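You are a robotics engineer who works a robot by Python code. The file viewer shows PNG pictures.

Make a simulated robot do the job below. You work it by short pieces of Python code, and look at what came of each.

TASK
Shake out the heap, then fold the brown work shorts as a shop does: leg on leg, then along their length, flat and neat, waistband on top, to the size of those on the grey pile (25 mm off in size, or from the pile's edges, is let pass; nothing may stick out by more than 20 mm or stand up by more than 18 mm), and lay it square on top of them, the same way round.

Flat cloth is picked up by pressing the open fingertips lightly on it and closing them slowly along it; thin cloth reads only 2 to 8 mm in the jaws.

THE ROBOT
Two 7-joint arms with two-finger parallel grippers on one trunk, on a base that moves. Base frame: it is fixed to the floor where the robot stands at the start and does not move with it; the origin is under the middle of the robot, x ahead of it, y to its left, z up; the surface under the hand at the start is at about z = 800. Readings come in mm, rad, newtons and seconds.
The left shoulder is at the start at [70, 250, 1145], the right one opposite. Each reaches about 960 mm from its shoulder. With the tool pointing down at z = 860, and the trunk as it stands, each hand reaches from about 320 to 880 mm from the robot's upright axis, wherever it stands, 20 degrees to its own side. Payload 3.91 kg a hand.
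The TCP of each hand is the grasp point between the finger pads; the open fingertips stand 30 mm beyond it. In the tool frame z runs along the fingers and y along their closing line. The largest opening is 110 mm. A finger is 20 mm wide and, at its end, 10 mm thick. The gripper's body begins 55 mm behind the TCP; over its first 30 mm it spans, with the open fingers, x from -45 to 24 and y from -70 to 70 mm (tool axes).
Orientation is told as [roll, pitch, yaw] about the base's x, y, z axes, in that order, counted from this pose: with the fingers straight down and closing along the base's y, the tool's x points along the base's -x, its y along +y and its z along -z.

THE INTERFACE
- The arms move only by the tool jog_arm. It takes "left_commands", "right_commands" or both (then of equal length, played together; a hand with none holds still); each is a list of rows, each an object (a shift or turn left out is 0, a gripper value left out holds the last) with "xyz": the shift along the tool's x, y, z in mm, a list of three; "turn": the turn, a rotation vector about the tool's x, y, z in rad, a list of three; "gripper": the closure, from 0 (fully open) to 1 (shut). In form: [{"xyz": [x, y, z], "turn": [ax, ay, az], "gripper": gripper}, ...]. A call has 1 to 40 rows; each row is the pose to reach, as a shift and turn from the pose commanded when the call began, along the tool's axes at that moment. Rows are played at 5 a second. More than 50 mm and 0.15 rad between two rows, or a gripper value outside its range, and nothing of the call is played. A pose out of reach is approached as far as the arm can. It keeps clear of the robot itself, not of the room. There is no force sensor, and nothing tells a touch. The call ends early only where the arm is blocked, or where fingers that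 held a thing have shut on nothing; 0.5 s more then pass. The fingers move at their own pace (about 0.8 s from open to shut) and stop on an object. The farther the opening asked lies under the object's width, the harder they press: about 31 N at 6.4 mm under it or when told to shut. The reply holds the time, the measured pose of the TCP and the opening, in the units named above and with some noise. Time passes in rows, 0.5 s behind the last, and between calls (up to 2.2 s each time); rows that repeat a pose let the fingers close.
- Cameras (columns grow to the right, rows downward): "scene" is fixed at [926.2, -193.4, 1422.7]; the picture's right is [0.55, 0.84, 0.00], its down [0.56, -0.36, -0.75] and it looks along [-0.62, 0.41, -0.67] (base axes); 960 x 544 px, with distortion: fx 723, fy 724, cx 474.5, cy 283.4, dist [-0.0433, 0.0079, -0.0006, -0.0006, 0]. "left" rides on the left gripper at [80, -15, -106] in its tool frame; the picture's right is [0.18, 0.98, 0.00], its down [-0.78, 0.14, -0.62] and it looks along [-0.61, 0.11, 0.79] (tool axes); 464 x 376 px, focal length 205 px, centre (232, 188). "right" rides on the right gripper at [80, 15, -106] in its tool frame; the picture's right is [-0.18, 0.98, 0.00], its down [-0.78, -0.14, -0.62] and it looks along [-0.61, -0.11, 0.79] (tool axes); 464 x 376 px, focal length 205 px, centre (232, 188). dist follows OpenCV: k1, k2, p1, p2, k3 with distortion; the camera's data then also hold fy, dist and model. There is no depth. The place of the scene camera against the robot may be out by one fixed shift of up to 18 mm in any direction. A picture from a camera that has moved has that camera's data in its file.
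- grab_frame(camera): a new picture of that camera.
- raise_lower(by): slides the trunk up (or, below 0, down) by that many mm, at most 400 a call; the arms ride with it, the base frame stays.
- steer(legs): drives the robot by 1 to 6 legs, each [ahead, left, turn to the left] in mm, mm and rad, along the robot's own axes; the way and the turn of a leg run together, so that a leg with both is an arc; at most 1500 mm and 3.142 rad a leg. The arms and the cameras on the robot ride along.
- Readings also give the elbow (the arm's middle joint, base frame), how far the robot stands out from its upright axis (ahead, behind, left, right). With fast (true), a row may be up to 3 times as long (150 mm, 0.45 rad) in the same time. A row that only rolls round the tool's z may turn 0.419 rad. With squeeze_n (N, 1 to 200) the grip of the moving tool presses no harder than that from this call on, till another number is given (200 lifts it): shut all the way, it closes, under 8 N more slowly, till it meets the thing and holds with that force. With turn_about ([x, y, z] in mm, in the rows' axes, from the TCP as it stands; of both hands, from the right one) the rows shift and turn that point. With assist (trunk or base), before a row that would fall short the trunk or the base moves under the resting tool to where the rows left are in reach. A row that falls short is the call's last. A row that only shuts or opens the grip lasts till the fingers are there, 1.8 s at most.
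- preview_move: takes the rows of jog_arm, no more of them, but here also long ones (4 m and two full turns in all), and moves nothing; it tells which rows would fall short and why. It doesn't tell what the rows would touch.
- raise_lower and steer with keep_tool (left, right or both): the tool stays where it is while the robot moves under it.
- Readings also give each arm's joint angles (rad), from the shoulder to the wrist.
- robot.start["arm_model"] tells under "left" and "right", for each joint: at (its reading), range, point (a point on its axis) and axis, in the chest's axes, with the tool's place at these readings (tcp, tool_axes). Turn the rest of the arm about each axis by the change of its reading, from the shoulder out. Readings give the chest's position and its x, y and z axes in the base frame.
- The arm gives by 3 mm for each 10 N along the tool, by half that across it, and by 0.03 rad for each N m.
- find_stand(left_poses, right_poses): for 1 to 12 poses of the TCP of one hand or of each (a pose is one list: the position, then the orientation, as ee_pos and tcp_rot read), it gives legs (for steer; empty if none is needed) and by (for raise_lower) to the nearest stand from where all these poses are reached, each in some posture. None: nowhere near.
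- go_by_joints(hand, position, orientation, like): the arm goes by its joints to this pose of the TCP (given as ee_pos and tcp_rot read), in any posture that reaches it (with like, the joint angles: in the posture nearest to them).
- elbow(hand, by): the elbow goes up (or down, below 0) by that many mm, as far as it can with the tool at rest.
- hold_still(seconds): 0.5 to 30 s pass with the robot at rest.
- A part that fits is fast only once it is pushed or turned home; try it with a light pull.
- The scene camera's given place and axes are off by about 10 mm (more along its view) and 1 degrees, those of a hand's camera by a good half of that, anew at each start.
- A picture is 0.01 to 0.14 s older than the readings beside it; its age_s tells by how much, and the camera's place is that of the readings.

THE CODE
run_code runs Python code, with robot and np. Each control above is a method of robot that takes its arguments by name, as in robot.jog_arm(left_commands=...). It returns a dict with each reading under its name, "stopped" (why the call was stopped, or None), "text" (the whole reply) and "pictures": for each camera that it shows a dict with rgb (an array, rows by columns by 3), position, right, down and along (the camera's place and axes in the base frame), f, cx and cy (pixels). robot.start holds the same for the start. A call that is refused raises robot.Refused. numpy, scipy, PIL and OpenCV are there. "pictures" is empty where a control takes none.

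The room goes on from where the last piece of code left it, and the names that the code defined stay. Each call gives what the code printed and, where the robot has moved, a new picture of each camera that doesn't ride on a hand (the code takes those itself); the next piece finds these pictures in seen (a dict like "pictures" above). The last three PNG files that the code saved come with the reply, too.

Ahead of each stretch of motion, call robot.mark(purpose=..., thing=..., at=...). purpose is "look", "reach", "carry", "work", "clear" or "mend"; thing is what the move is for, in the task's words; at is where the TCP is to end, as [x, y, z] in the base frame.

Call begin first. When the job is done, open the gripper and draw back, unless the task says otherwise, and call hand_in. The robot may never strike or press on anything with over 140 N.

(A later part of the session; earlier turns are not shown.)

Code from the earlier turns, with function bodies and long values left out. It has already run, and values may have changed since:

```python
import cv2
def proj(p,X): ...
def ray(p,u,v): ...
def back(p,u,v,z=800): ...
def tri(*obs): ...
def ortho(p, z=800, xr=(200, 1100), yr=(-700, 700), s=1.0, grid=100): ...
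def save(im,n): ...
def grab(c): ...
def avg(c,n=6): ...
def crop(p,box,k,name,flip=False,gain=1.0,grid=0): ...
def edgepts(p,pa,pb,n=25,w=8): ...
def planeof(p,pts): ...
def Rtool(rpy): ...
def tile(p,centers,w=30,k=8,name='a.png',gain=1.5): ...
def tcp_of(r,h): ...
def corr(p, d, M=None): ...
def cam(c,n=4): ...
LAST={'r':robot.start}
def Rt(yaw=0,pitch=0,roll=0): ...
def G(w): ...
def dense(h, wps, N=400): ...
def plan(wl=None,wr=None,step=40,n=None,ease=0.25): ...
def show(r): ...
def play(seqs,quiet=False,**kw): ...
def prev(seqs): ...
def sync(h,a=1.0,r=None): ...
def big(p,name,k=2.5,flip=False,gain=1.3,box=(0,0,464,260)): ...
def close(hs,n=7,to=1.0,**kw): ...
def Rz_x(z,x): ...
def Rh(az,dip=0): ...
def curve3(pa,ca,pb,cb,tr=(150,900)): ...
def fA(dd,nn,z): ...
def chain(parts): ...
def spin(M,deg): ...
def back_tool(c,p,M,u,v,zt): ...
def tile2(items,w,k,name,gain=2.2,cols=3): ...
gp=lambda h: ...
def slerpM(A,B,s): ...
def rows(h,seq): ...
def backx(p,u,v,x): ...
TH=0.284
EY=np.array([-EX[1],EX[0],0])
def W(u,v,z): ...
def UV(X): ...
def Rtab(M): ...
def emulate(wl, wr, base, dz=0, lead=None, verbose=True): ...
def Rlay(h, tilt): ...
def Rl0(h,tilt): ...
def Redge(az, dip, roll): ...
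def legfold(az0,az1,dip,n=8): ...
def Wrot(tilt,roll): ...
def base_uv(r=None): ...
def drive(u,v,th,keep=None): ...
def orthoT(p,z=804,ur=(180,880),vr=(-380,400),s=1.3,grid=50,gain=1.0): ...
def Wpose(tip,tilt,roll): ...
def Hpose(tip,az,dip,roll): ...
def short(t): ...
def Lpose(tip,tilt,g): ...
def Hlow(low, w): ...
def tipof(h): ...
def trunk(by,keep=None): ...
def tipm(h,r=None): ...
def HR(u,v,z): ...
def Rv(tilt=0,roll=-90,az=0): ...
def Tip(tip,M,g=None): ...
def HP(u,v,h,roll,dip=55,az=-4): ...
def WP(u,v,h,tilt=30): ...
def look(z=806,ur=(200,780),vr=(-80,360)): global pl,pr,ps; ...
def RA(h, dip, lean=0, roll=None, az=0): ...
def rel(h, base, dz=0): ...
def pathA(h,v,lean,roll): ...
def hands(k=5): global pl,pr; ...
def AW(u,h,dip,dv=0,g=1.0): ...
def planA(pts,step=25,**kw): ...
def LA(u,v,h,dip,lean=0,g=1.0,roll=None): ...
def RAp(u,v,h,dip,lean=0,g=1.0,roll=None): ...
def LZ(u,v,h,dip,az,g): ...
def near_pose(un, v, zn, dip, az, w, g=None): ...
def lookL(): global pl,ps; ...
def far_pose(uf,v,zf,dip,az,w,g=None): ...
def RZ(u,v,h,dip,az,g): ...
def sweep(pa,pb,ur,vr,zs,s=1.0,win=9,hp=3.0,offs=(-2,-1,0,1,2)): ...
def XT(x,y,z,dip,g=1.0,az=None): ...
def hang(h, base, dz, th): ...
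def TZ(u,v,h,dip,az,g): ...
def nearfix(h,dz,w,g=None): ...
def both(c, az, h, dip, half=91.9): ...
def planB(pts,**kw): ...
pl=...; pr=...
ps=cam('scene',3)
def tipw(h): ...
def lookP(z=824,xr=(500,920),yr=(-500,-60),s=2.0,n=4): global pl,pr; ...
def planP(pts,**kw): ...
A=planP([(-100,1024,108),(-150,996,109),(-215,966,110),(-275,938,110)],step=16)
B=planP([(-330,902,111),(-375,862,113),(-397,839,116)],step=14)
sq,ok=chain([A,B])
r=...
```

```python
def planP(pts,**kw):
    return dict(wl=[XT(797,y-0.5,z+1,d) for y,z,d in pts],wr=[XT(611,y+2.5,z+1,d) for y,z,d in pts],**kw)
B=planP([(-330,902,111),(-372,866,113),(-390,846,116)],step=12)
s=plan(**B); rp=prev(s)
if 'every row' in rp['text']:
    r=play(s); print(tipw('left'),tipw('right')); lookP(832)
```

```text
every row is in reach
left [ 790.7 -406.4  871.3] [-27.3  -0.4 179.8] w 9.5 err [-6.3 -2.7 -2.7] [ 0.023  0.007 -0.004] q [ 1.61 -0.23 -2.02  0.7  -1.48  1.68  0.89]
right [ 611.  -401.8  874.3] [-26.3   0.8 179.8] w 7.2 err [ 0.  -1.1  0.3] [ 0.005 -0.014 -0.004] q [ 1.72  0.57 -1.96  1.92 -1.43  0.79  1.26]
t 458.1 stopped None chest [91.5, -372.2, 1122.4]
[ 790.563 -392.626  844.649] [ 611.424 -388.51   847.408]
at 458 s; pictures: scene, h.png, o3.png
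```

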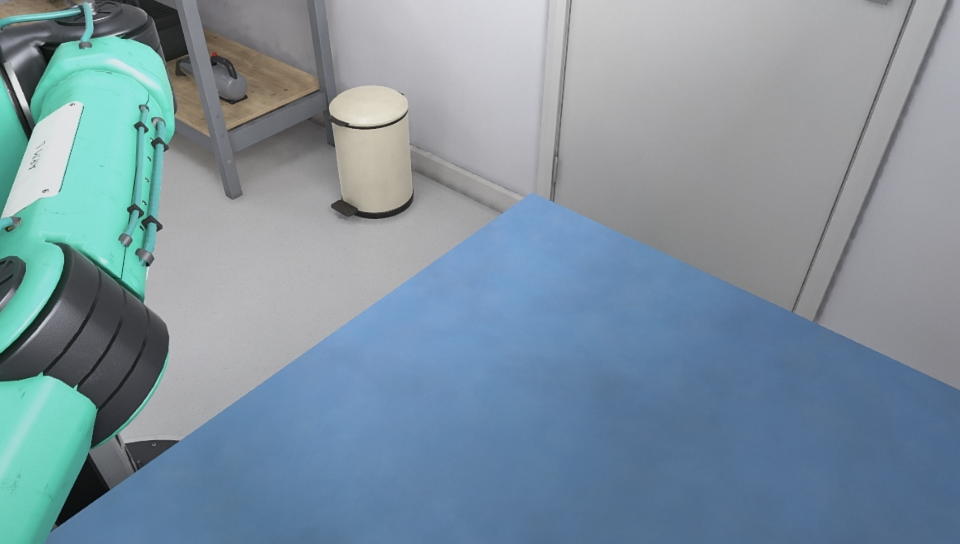

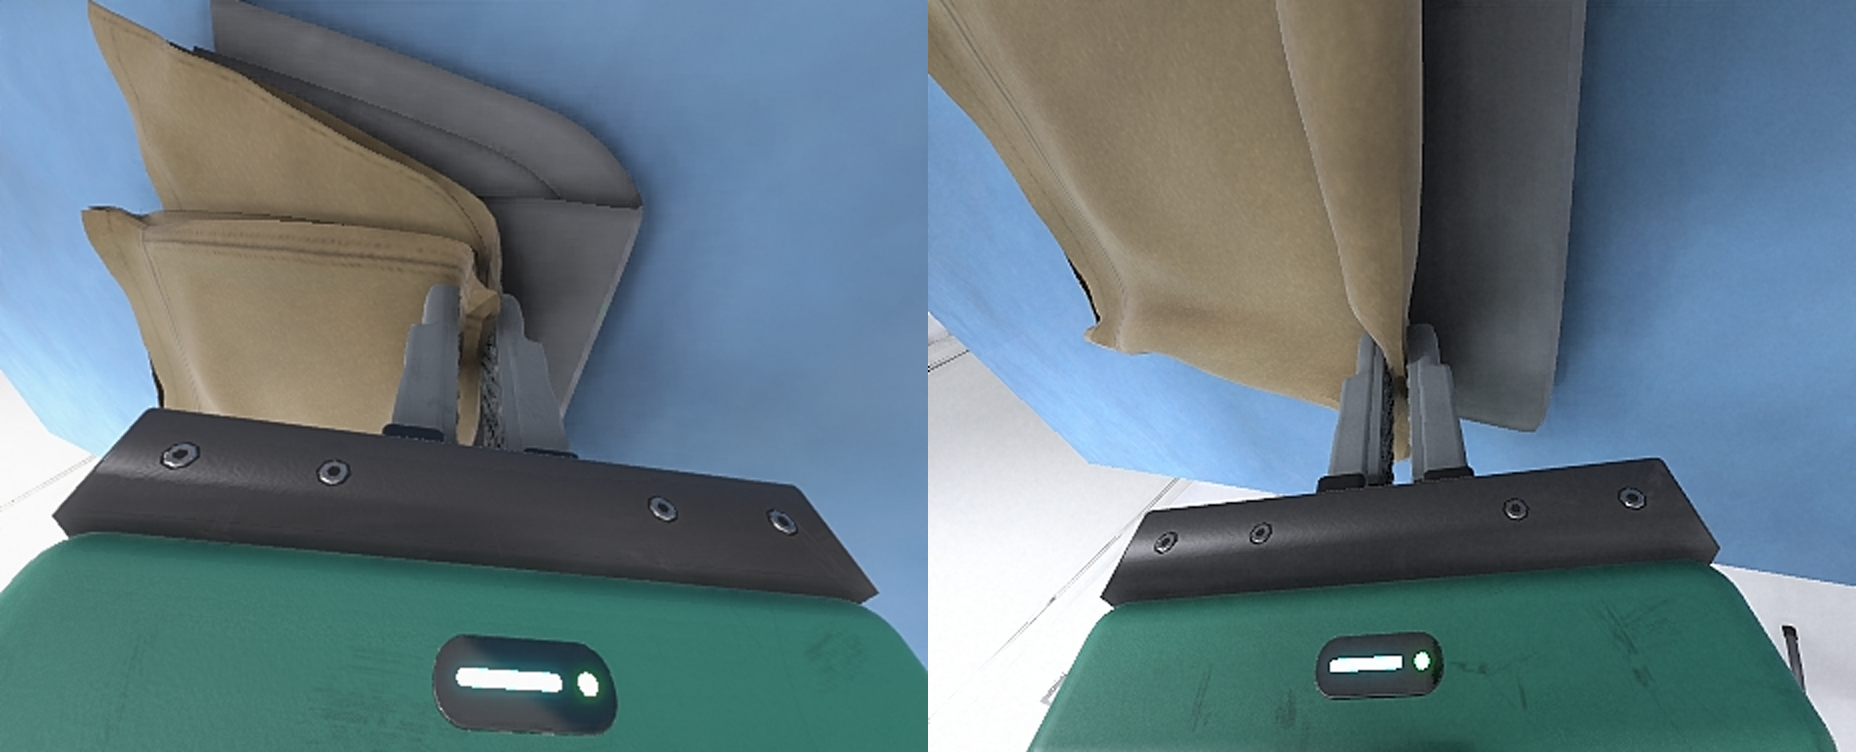

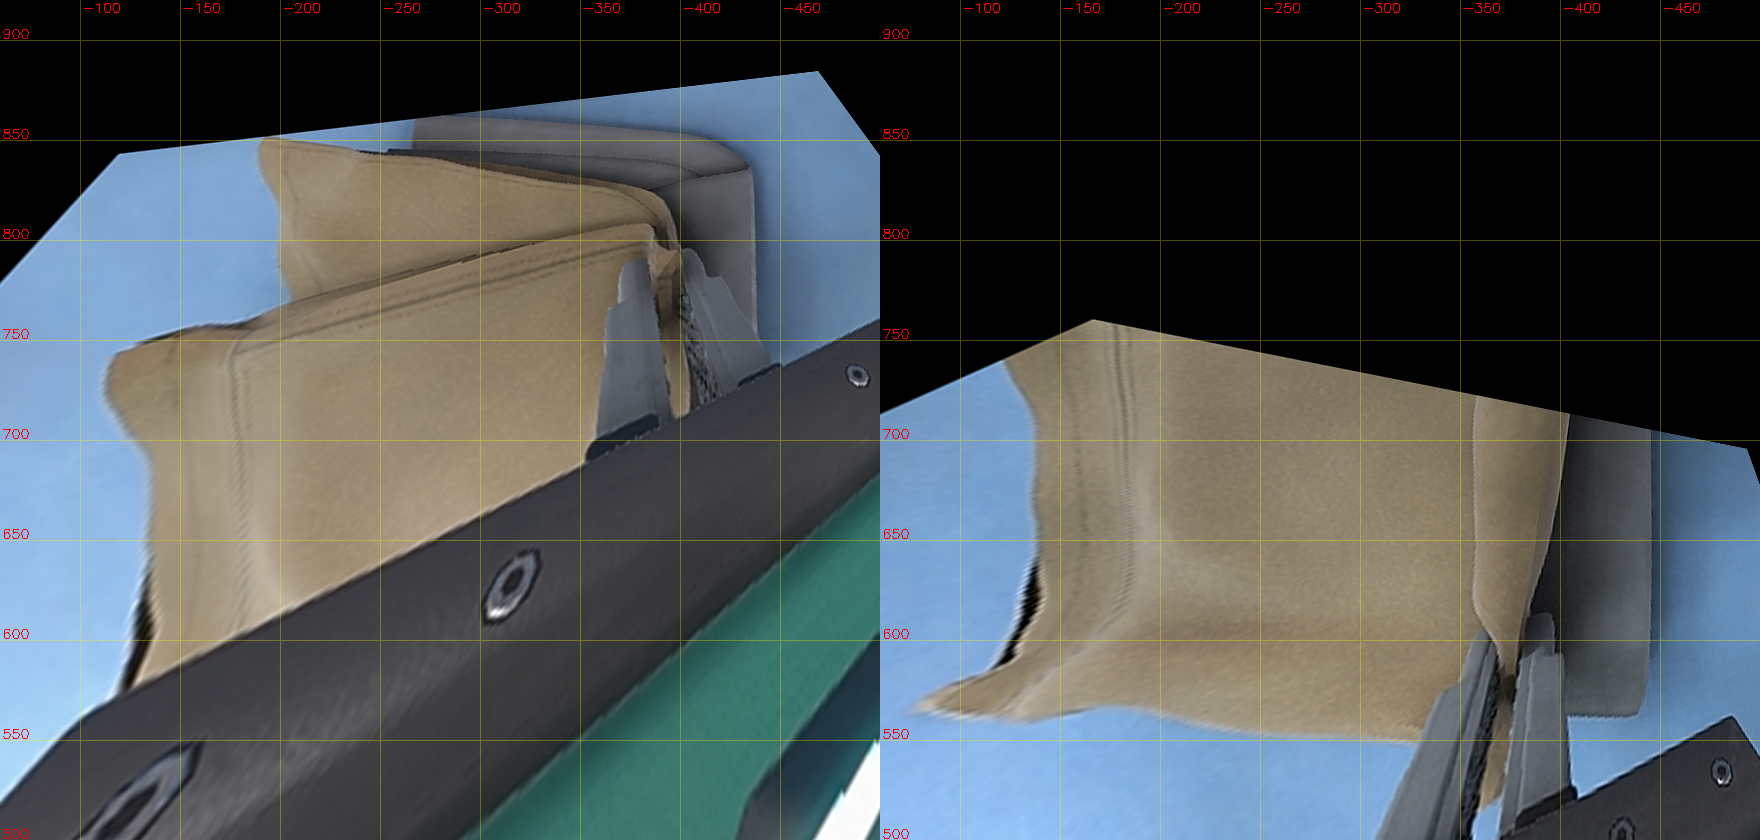

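```python
def backv(p,px,py,v):
    d=ray(p,px,py); t=(v-p['position']@EY)/(d@EY); return UV(p['position']+t*d).round()
for n,(px,py,v) in dict(crestL=(672,122,181),crestR=(530,71,183),tipL=(681,161,178),tipR=(542,101,180),hemC=(511,224,185),hemMid=(600,272,180),hemOut=(686,304,160),wbC=(552,250,200),wbOut=(622,296,200)).items(): print(n,backv(ps,px,py,v))
print(pl['position'],pr['position'])
crop(pl,(20,0,340,220),5,'c2.png',gain=1.5,grid=10); crop(pr,(0,0,340,230),5,'c3.png',gain=1.5,grid=10)
```

```text
crestL [ 563.  181. 1082.]
crestR [ 384.  183. 1081.]
tipL [ 582.  178. 1046.]
tipR [ 405.  180. 1052.]
hemC [365. 185. 859.]
hemMid [509. 180. 858.]
hemOut [630. 160. 891.]
wbC [424. 200. 836.]
wbOut [534. 200. 819.]
[ 862.061 -441.692  966.183] [ 700.872 -460.831  966.659]
at 458 s; pictures: c2.png, c3.png
```

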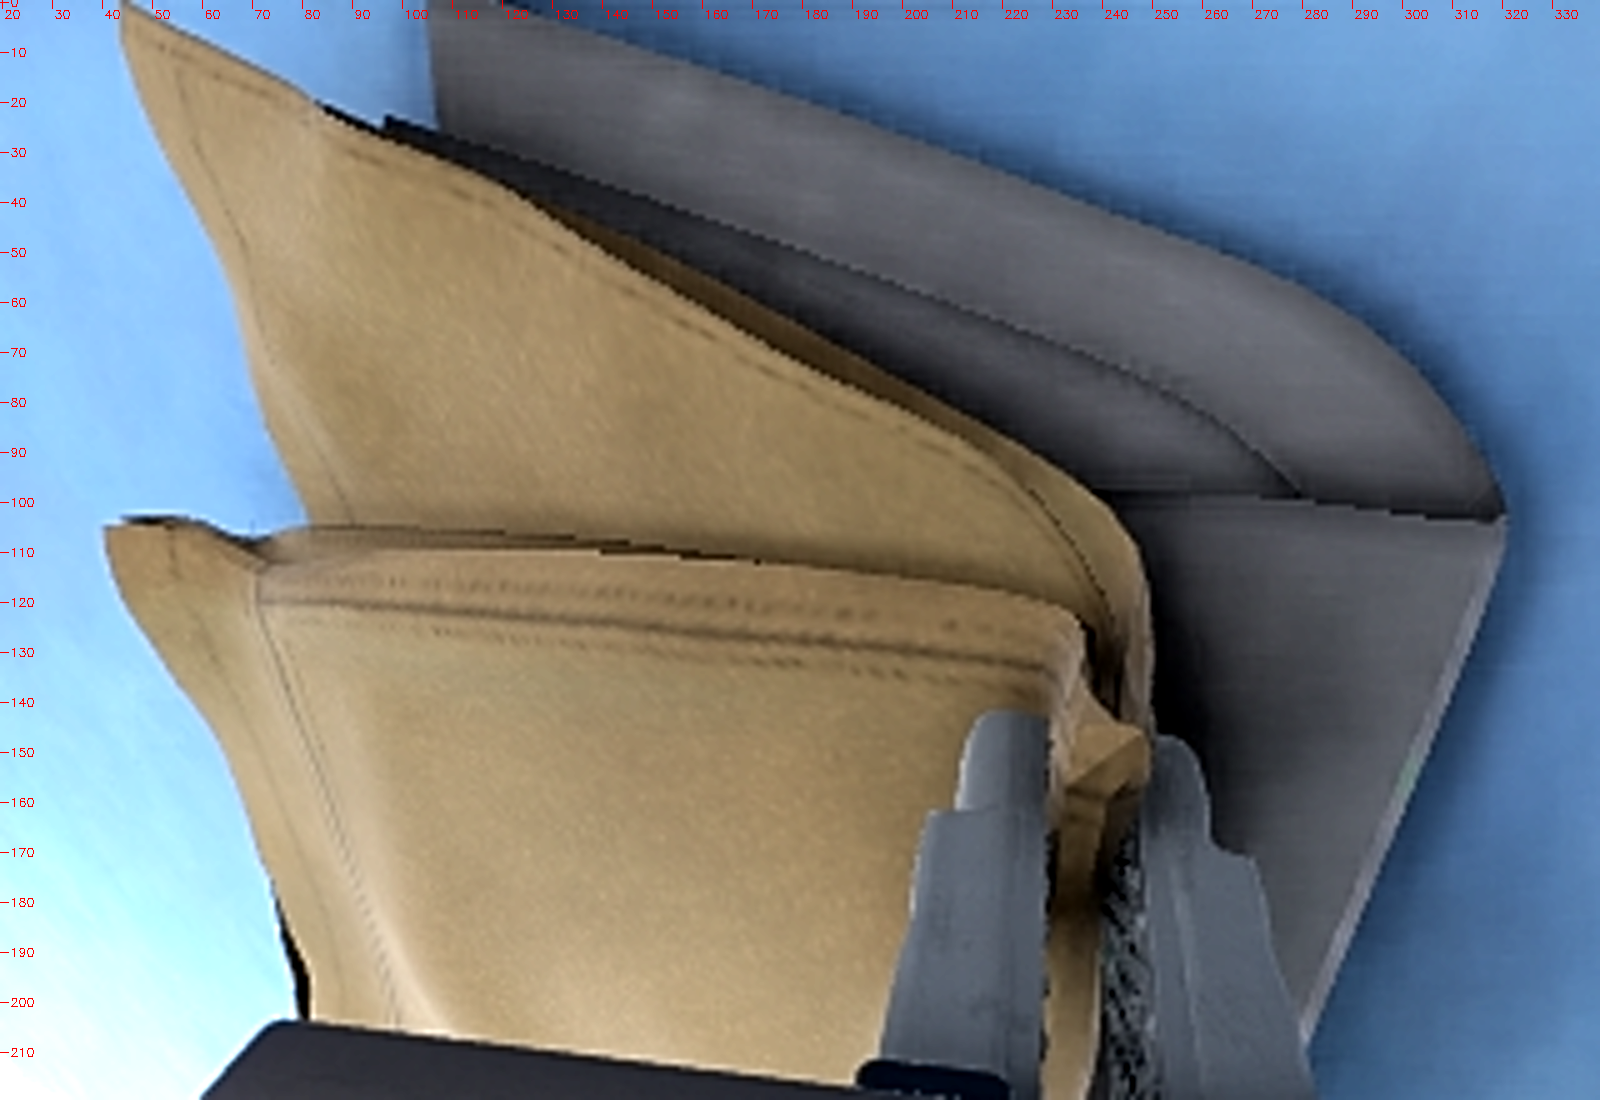

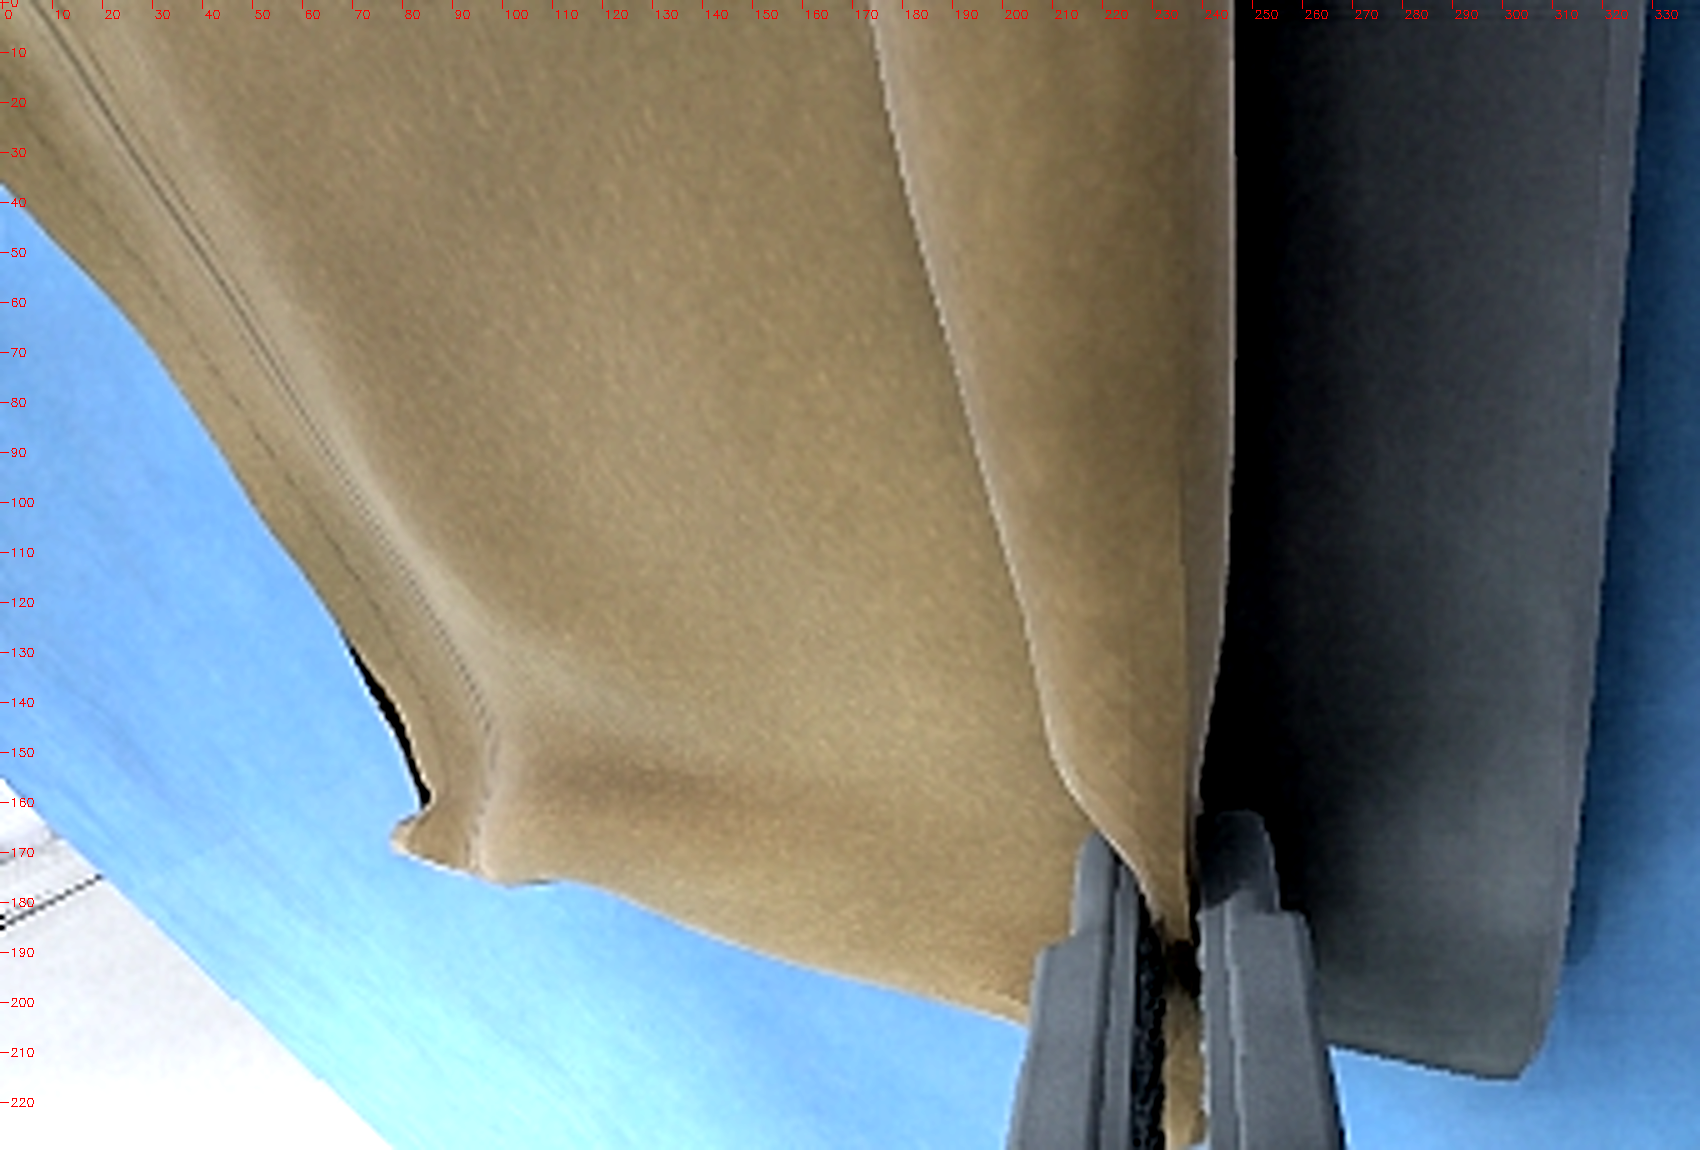

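```python
print(tipw('left'),tipw('right'))
lookP(840,(480,920),(-520,-80),2,3)
```

```text
[ 790.563 -392.626  844.649] [ 611.424 -388.51   847.408]
at 458 s; pictures: h.png, o3.png
```

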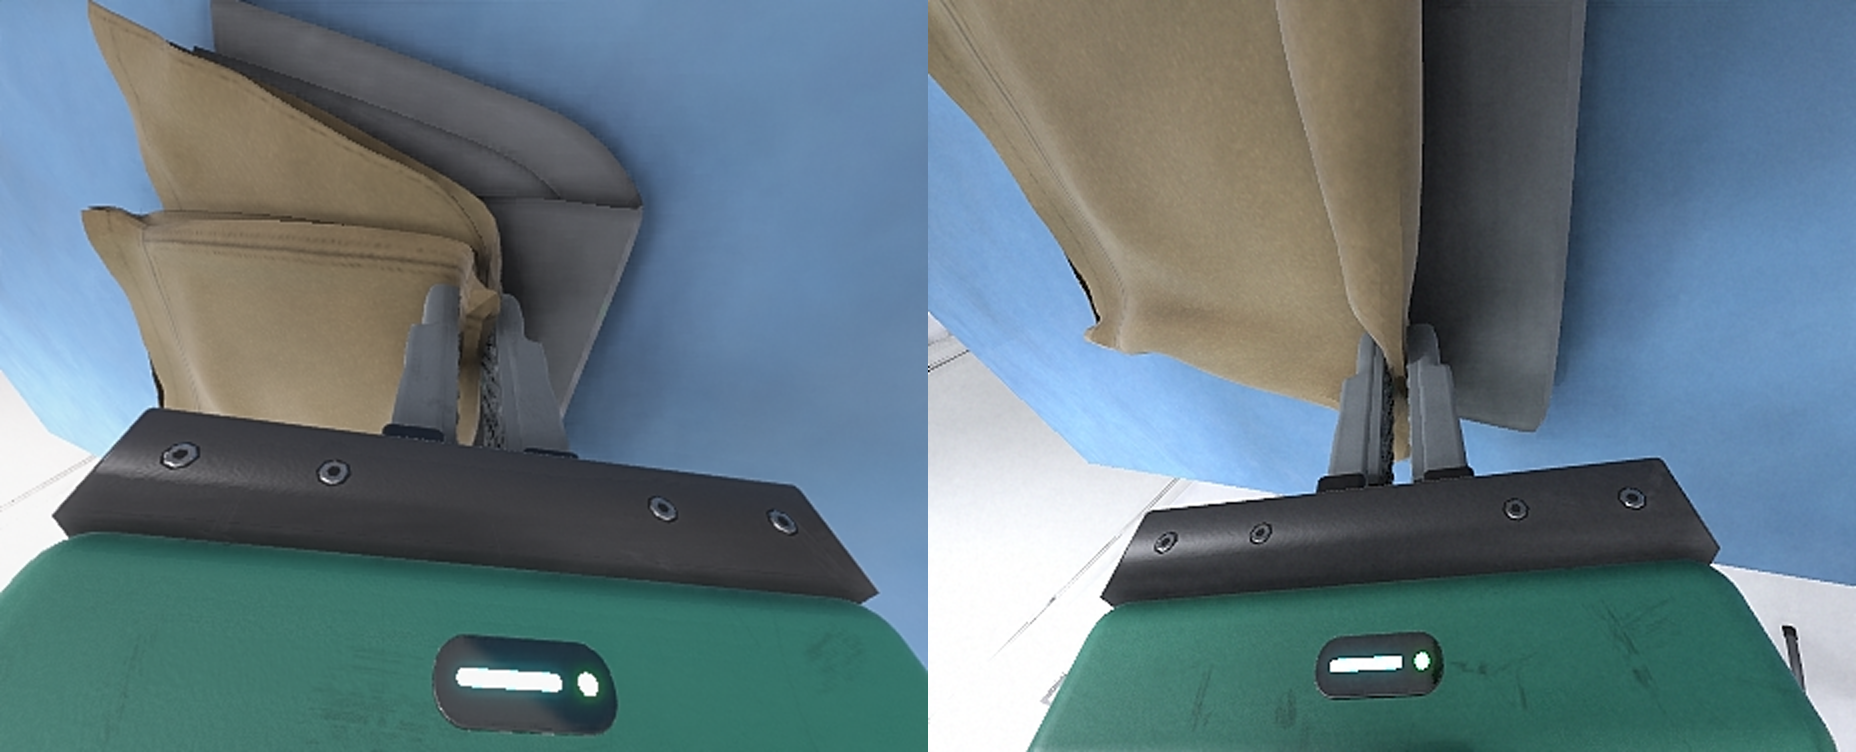

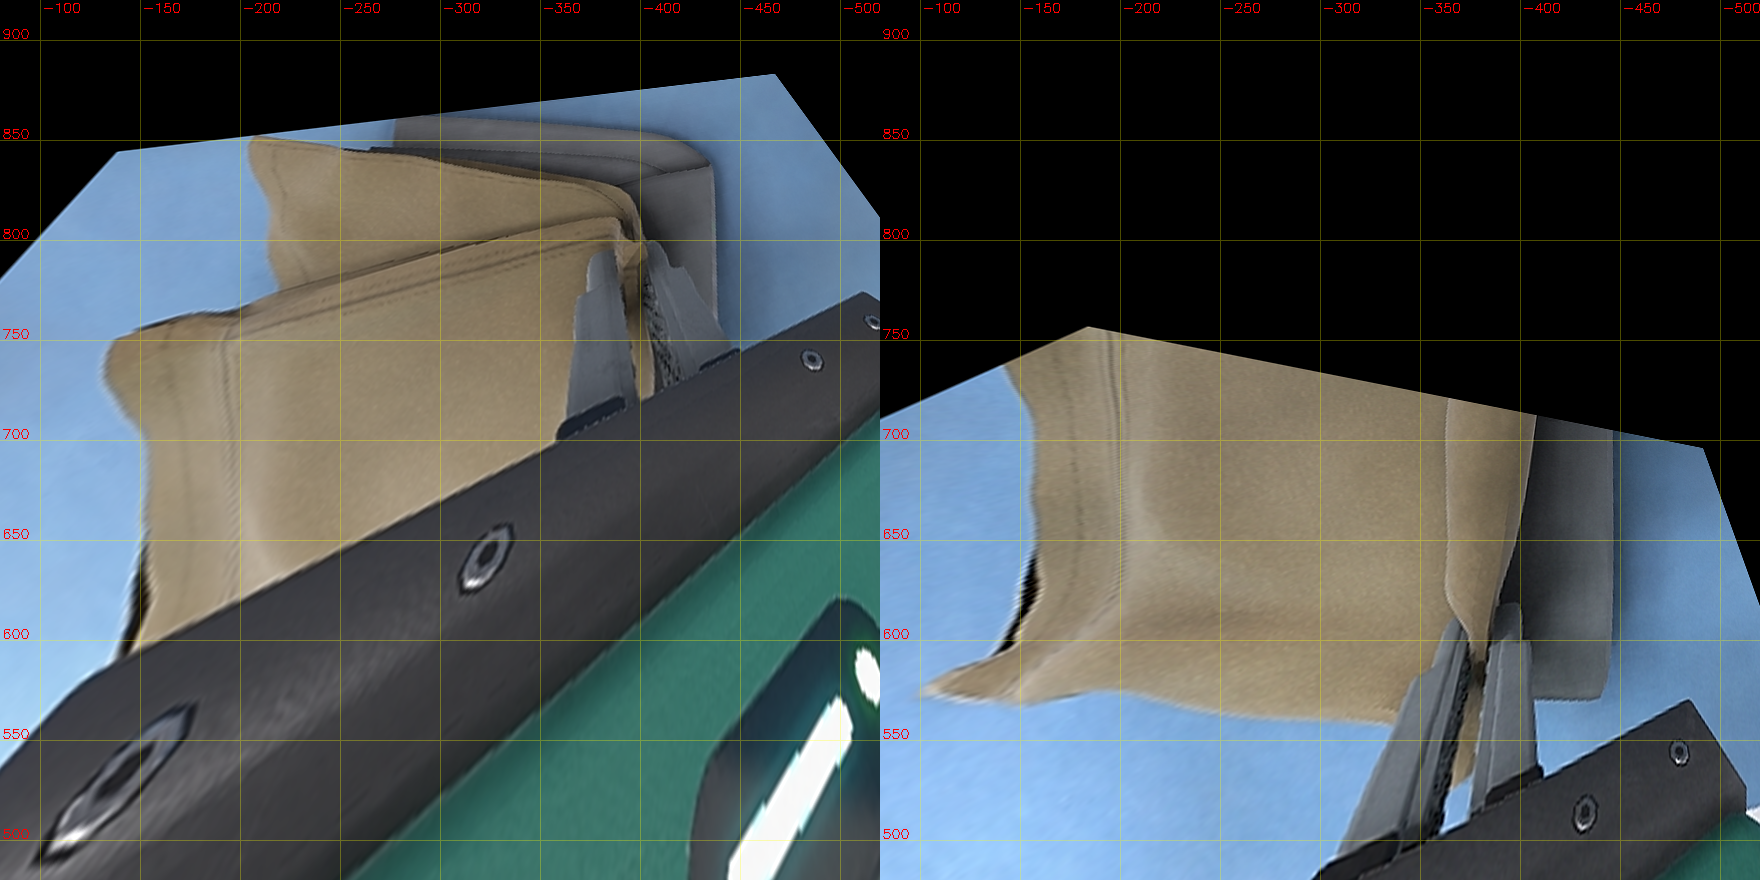

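```python
for dip in (116,112,108):
    s=plan(wl=[XT(799,-414,846,dip)],wr=[XT(613,-412,845,dip)],step=6); print(dip); prev(s)
print(LAST['r']['text'])
```

```text
116
every row is in reach
112
every row is in reach
108
every row is in reach
t: 458.1
left_ee_pos: [790.7, -406.4, 871.3]
left_tcp_rot: [-0.477, -0.007, 3.138]
left_grip_width: 9.5
left_joint angles: [1.614, -0.229, -2.023, 0.705, -1.482, 1.682, 0.89]
left_elbow: [542.1, -229.1, 1130.9]
right_ee_pos: [611.0, -401.8, 874.3]
right_tcp_rot: [-0.459, 0.014, 3.138]
right_grip_width: 7.2
right_joint angles: [1.719, 0.569, -1.957, 1.925, -1.433, 0.794, 1.264]
right_elbow: [502.1, -821.1, 1165.9]
left joints allow a turn about the tool's z of: [3.84, -2.094]
right joints allow a turn about the tool's z of: [2.269, -4.189]
trunk travel left (down, up): [-558.0, 382.0]
robot x, y, heading: [87.4, -371.2, 0.003]
stands out: [810.0, 290.0, 320.0, 530.0]
chest position: [91.5, -372.2, 1122.4]
chest axes: [[1.0, 0.0014, -0.0038], [-0.0014, 1.0, 0.0005], [0.0038, -0.0005, 1.0]]
at 458 s; pictures: scene
```

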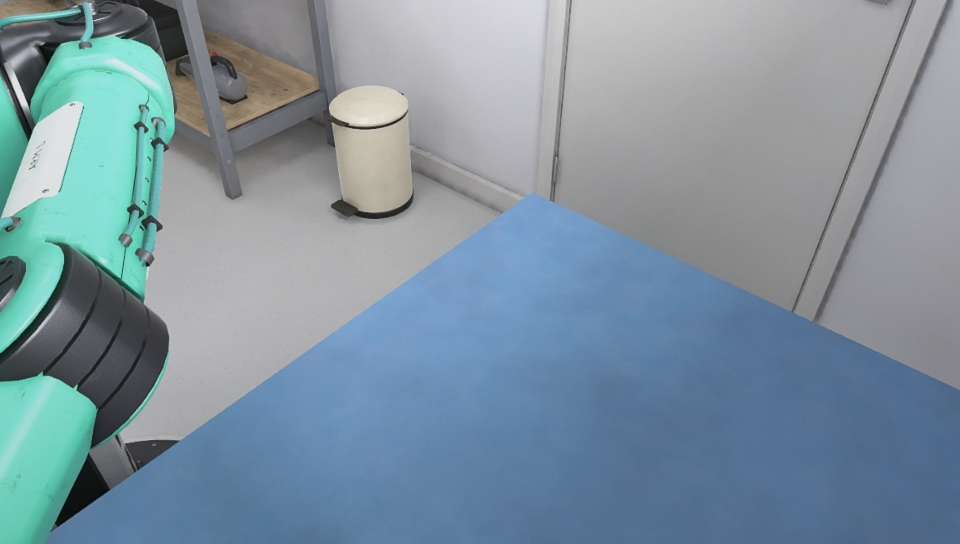

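```python
robot.mark(purpose="carry",thing="brown work shorts",at=[613,-425,872])
s=plan(wl=[XT(801,-412,847,114)],wr=[XT(613,-410.5,845,116)],step=5)
r=play(s)
print(tipw('left'),tipw('right'))
lookP(838,(480,920),(-520,-80),2,3)
```

```text
left [ 794.  -426.1  871.5] [-25.2  -0.5 179.9] w 9.6 err [-7.  -1.9 -2.9] [ 0.021  0.009 -0.002] q [ 1.6  -0.28 -2.01  0.61 -1.48  1.68  0.86]
right [ 612.8 -423.3  873. ] [-26.6   0.8 179.8] w 7.3 err [-0.2  0.4  1. ] [ 0.011 -0.014 -0.004] q [ 1.72  0.62 -1.97  1.94 -1.41  0.79  1.21]
t 459.8 stopped None chest [91.2, -372.2, 1122.0]
[ 793.776 -413.321  844.359] [ 613.224 -409.849  846.188]
at 460 s; pictures: scene, h.png, o3.png
```

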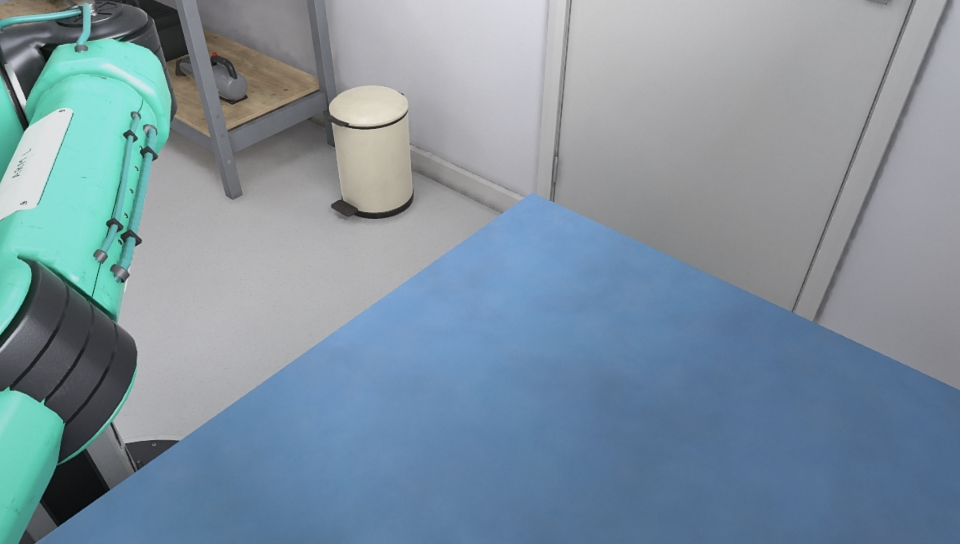

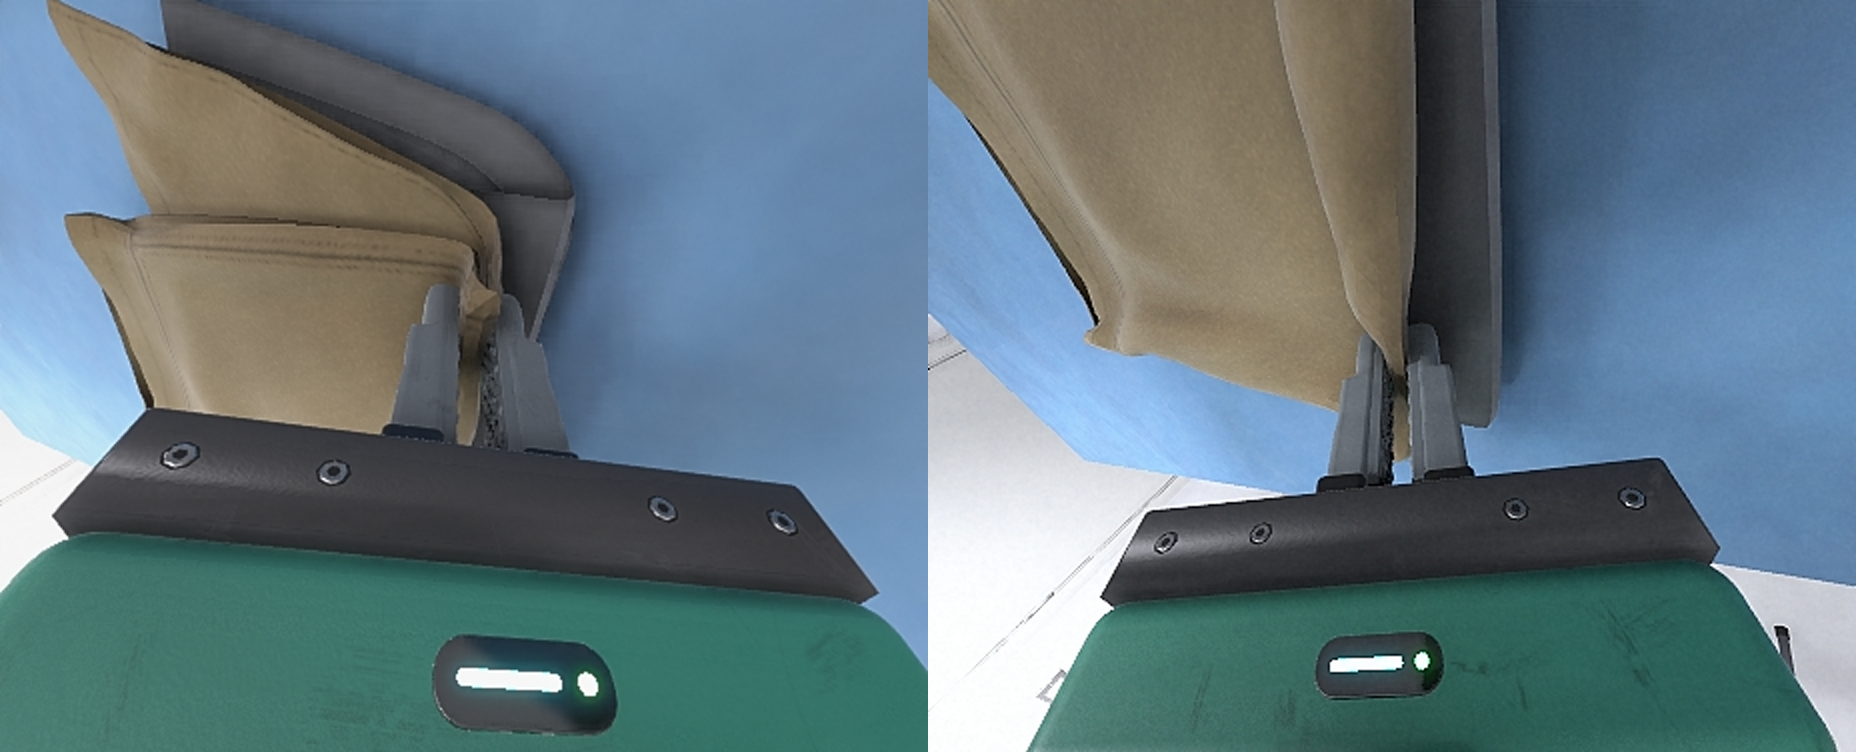

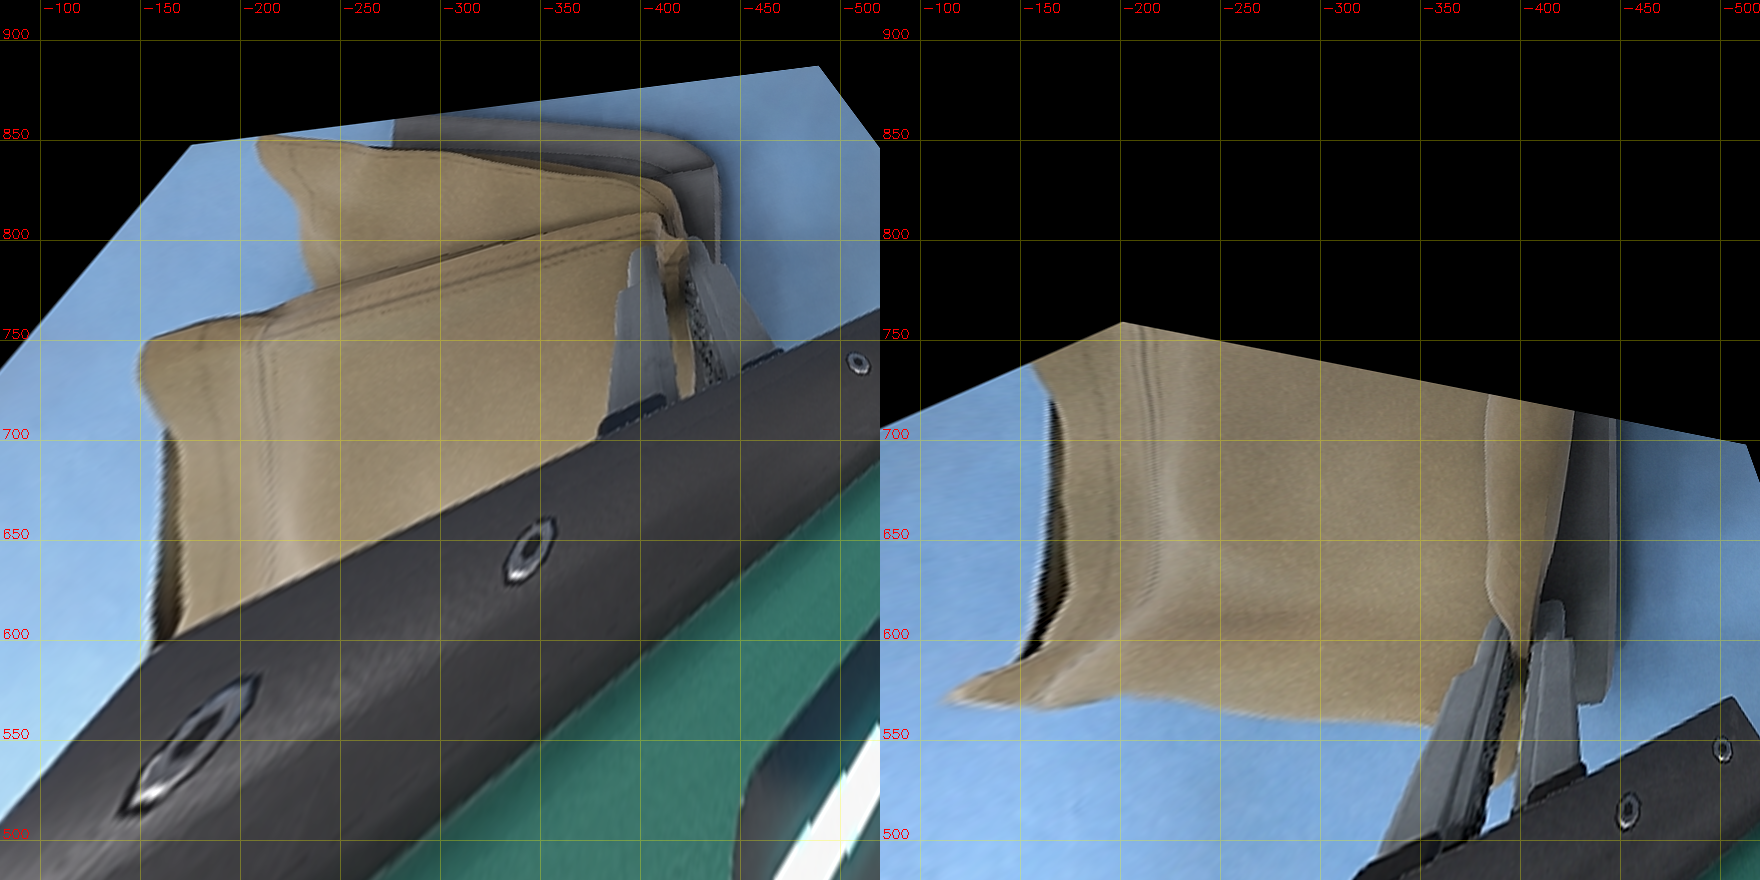

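```python
AX=-np.degrees(TH)
def FT(x,y,z,dip=90,g=1.0,az=0,roll=0):
    # base-frame tip pose: fingers toward base azimuth az, dipping; roll 0 = camera up/forward
    M=Redge(AX+az,dip,roll); return (np.array([x,y,z],float)-30*M[:,2],M,g)
parts=[dict(wl=[XT(801,-421,846,112)],wr=[XT(613,-419.5,844,116)],step=4),
       dict(wl=[XT(801,-426,846,110,G(28))],wr=[XT(613,-425.5,843,116,G(28))],n=3),
       dict(wl=[XT(800,-440,862,105,G(30)),XT(797,-446,895,100,G(34)),FT(760,-300,975,80,G(70)),FT(645,-200,1010,60,G(100))],
            wr=[XT(613,-440,859,113,G(30)),XT(613,-452,893,108,G(34)),FT(610,-450,965,85,G(70)),FT(645,-420,1010,60,G(100))],step=32)]
sqs,ok=chain(parts); print(ok,[len(s['left']) for s in sqs])
```

```text
every row is in reach
True [4, 3, 17]
at 460 s; pictures: scene
```

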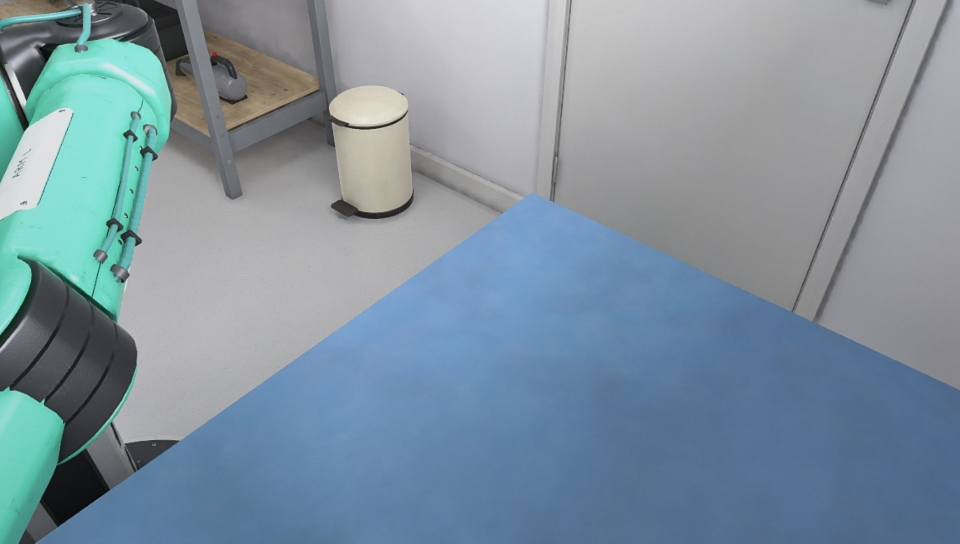

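```python
robot.mark(purpose="carry",thing="brown work shorts",at=[613,-433,871])
r=play(sqs[0]); print(tipw('left'),tipw('right'))
robot.mark(purpose="clear",thing="brown work shorts",at=[628,-420,1036])
r=play(sqs[1]); print(tipw('left'),tipw('right'))
lookP(838,(480,920),(-520,-80),2,3)
```

```text
left [ 794.3 -434.9  870.9] [-23.5  -0.6 179.7] w 9.6 err [-6.7 -2.7 -2.9] [ 0.026  0.011 -0.005] q [ 1.59 -0.29 -2.    0.59 -1.47  1.66  0.84]
right [ 612.9 -433.   872.5] [-26.7   0.9 179.8] w 7.4 err [-0.1 -0.3  1.5] [ 0.012 -0.015 -0.004] q [ 1.72  0.65 -1.97  1.94 -1.41  0.79  1.19]
t 461.0 stopped None chest [91.1, -372.2, 1122.0]
[ 794.052 -422.94   843.388] [ 613.35  -419.522  845.702]
left [ 794.8 -438.7  869.4] [-20.7  -0.7 179.7] w 27.7 err [-6.2 -2.4 -4.8] [ 0.012  0.012 -0.006] q [ 1.59 -0.27 -1.97  0.62 -1.45  1.63  0.86]
right [ 613.1 -440.5  868.5] [-26.    0.8 179.8] w 25.7 err [ 0.1 -1.8 -1.5] [ 0.    -0.014 -0.004] q [ 1.72  0.65 -1.98  1.95 -1.42  0.8   1.18]
t 463.1 stopped None chest [92.3, -373.1, 1121.8]
[ 794.522 -428.102  841.336] [ 613.525 -427.345  841.542]
at 463 s; pictures: scene, h.png, o3.png
```

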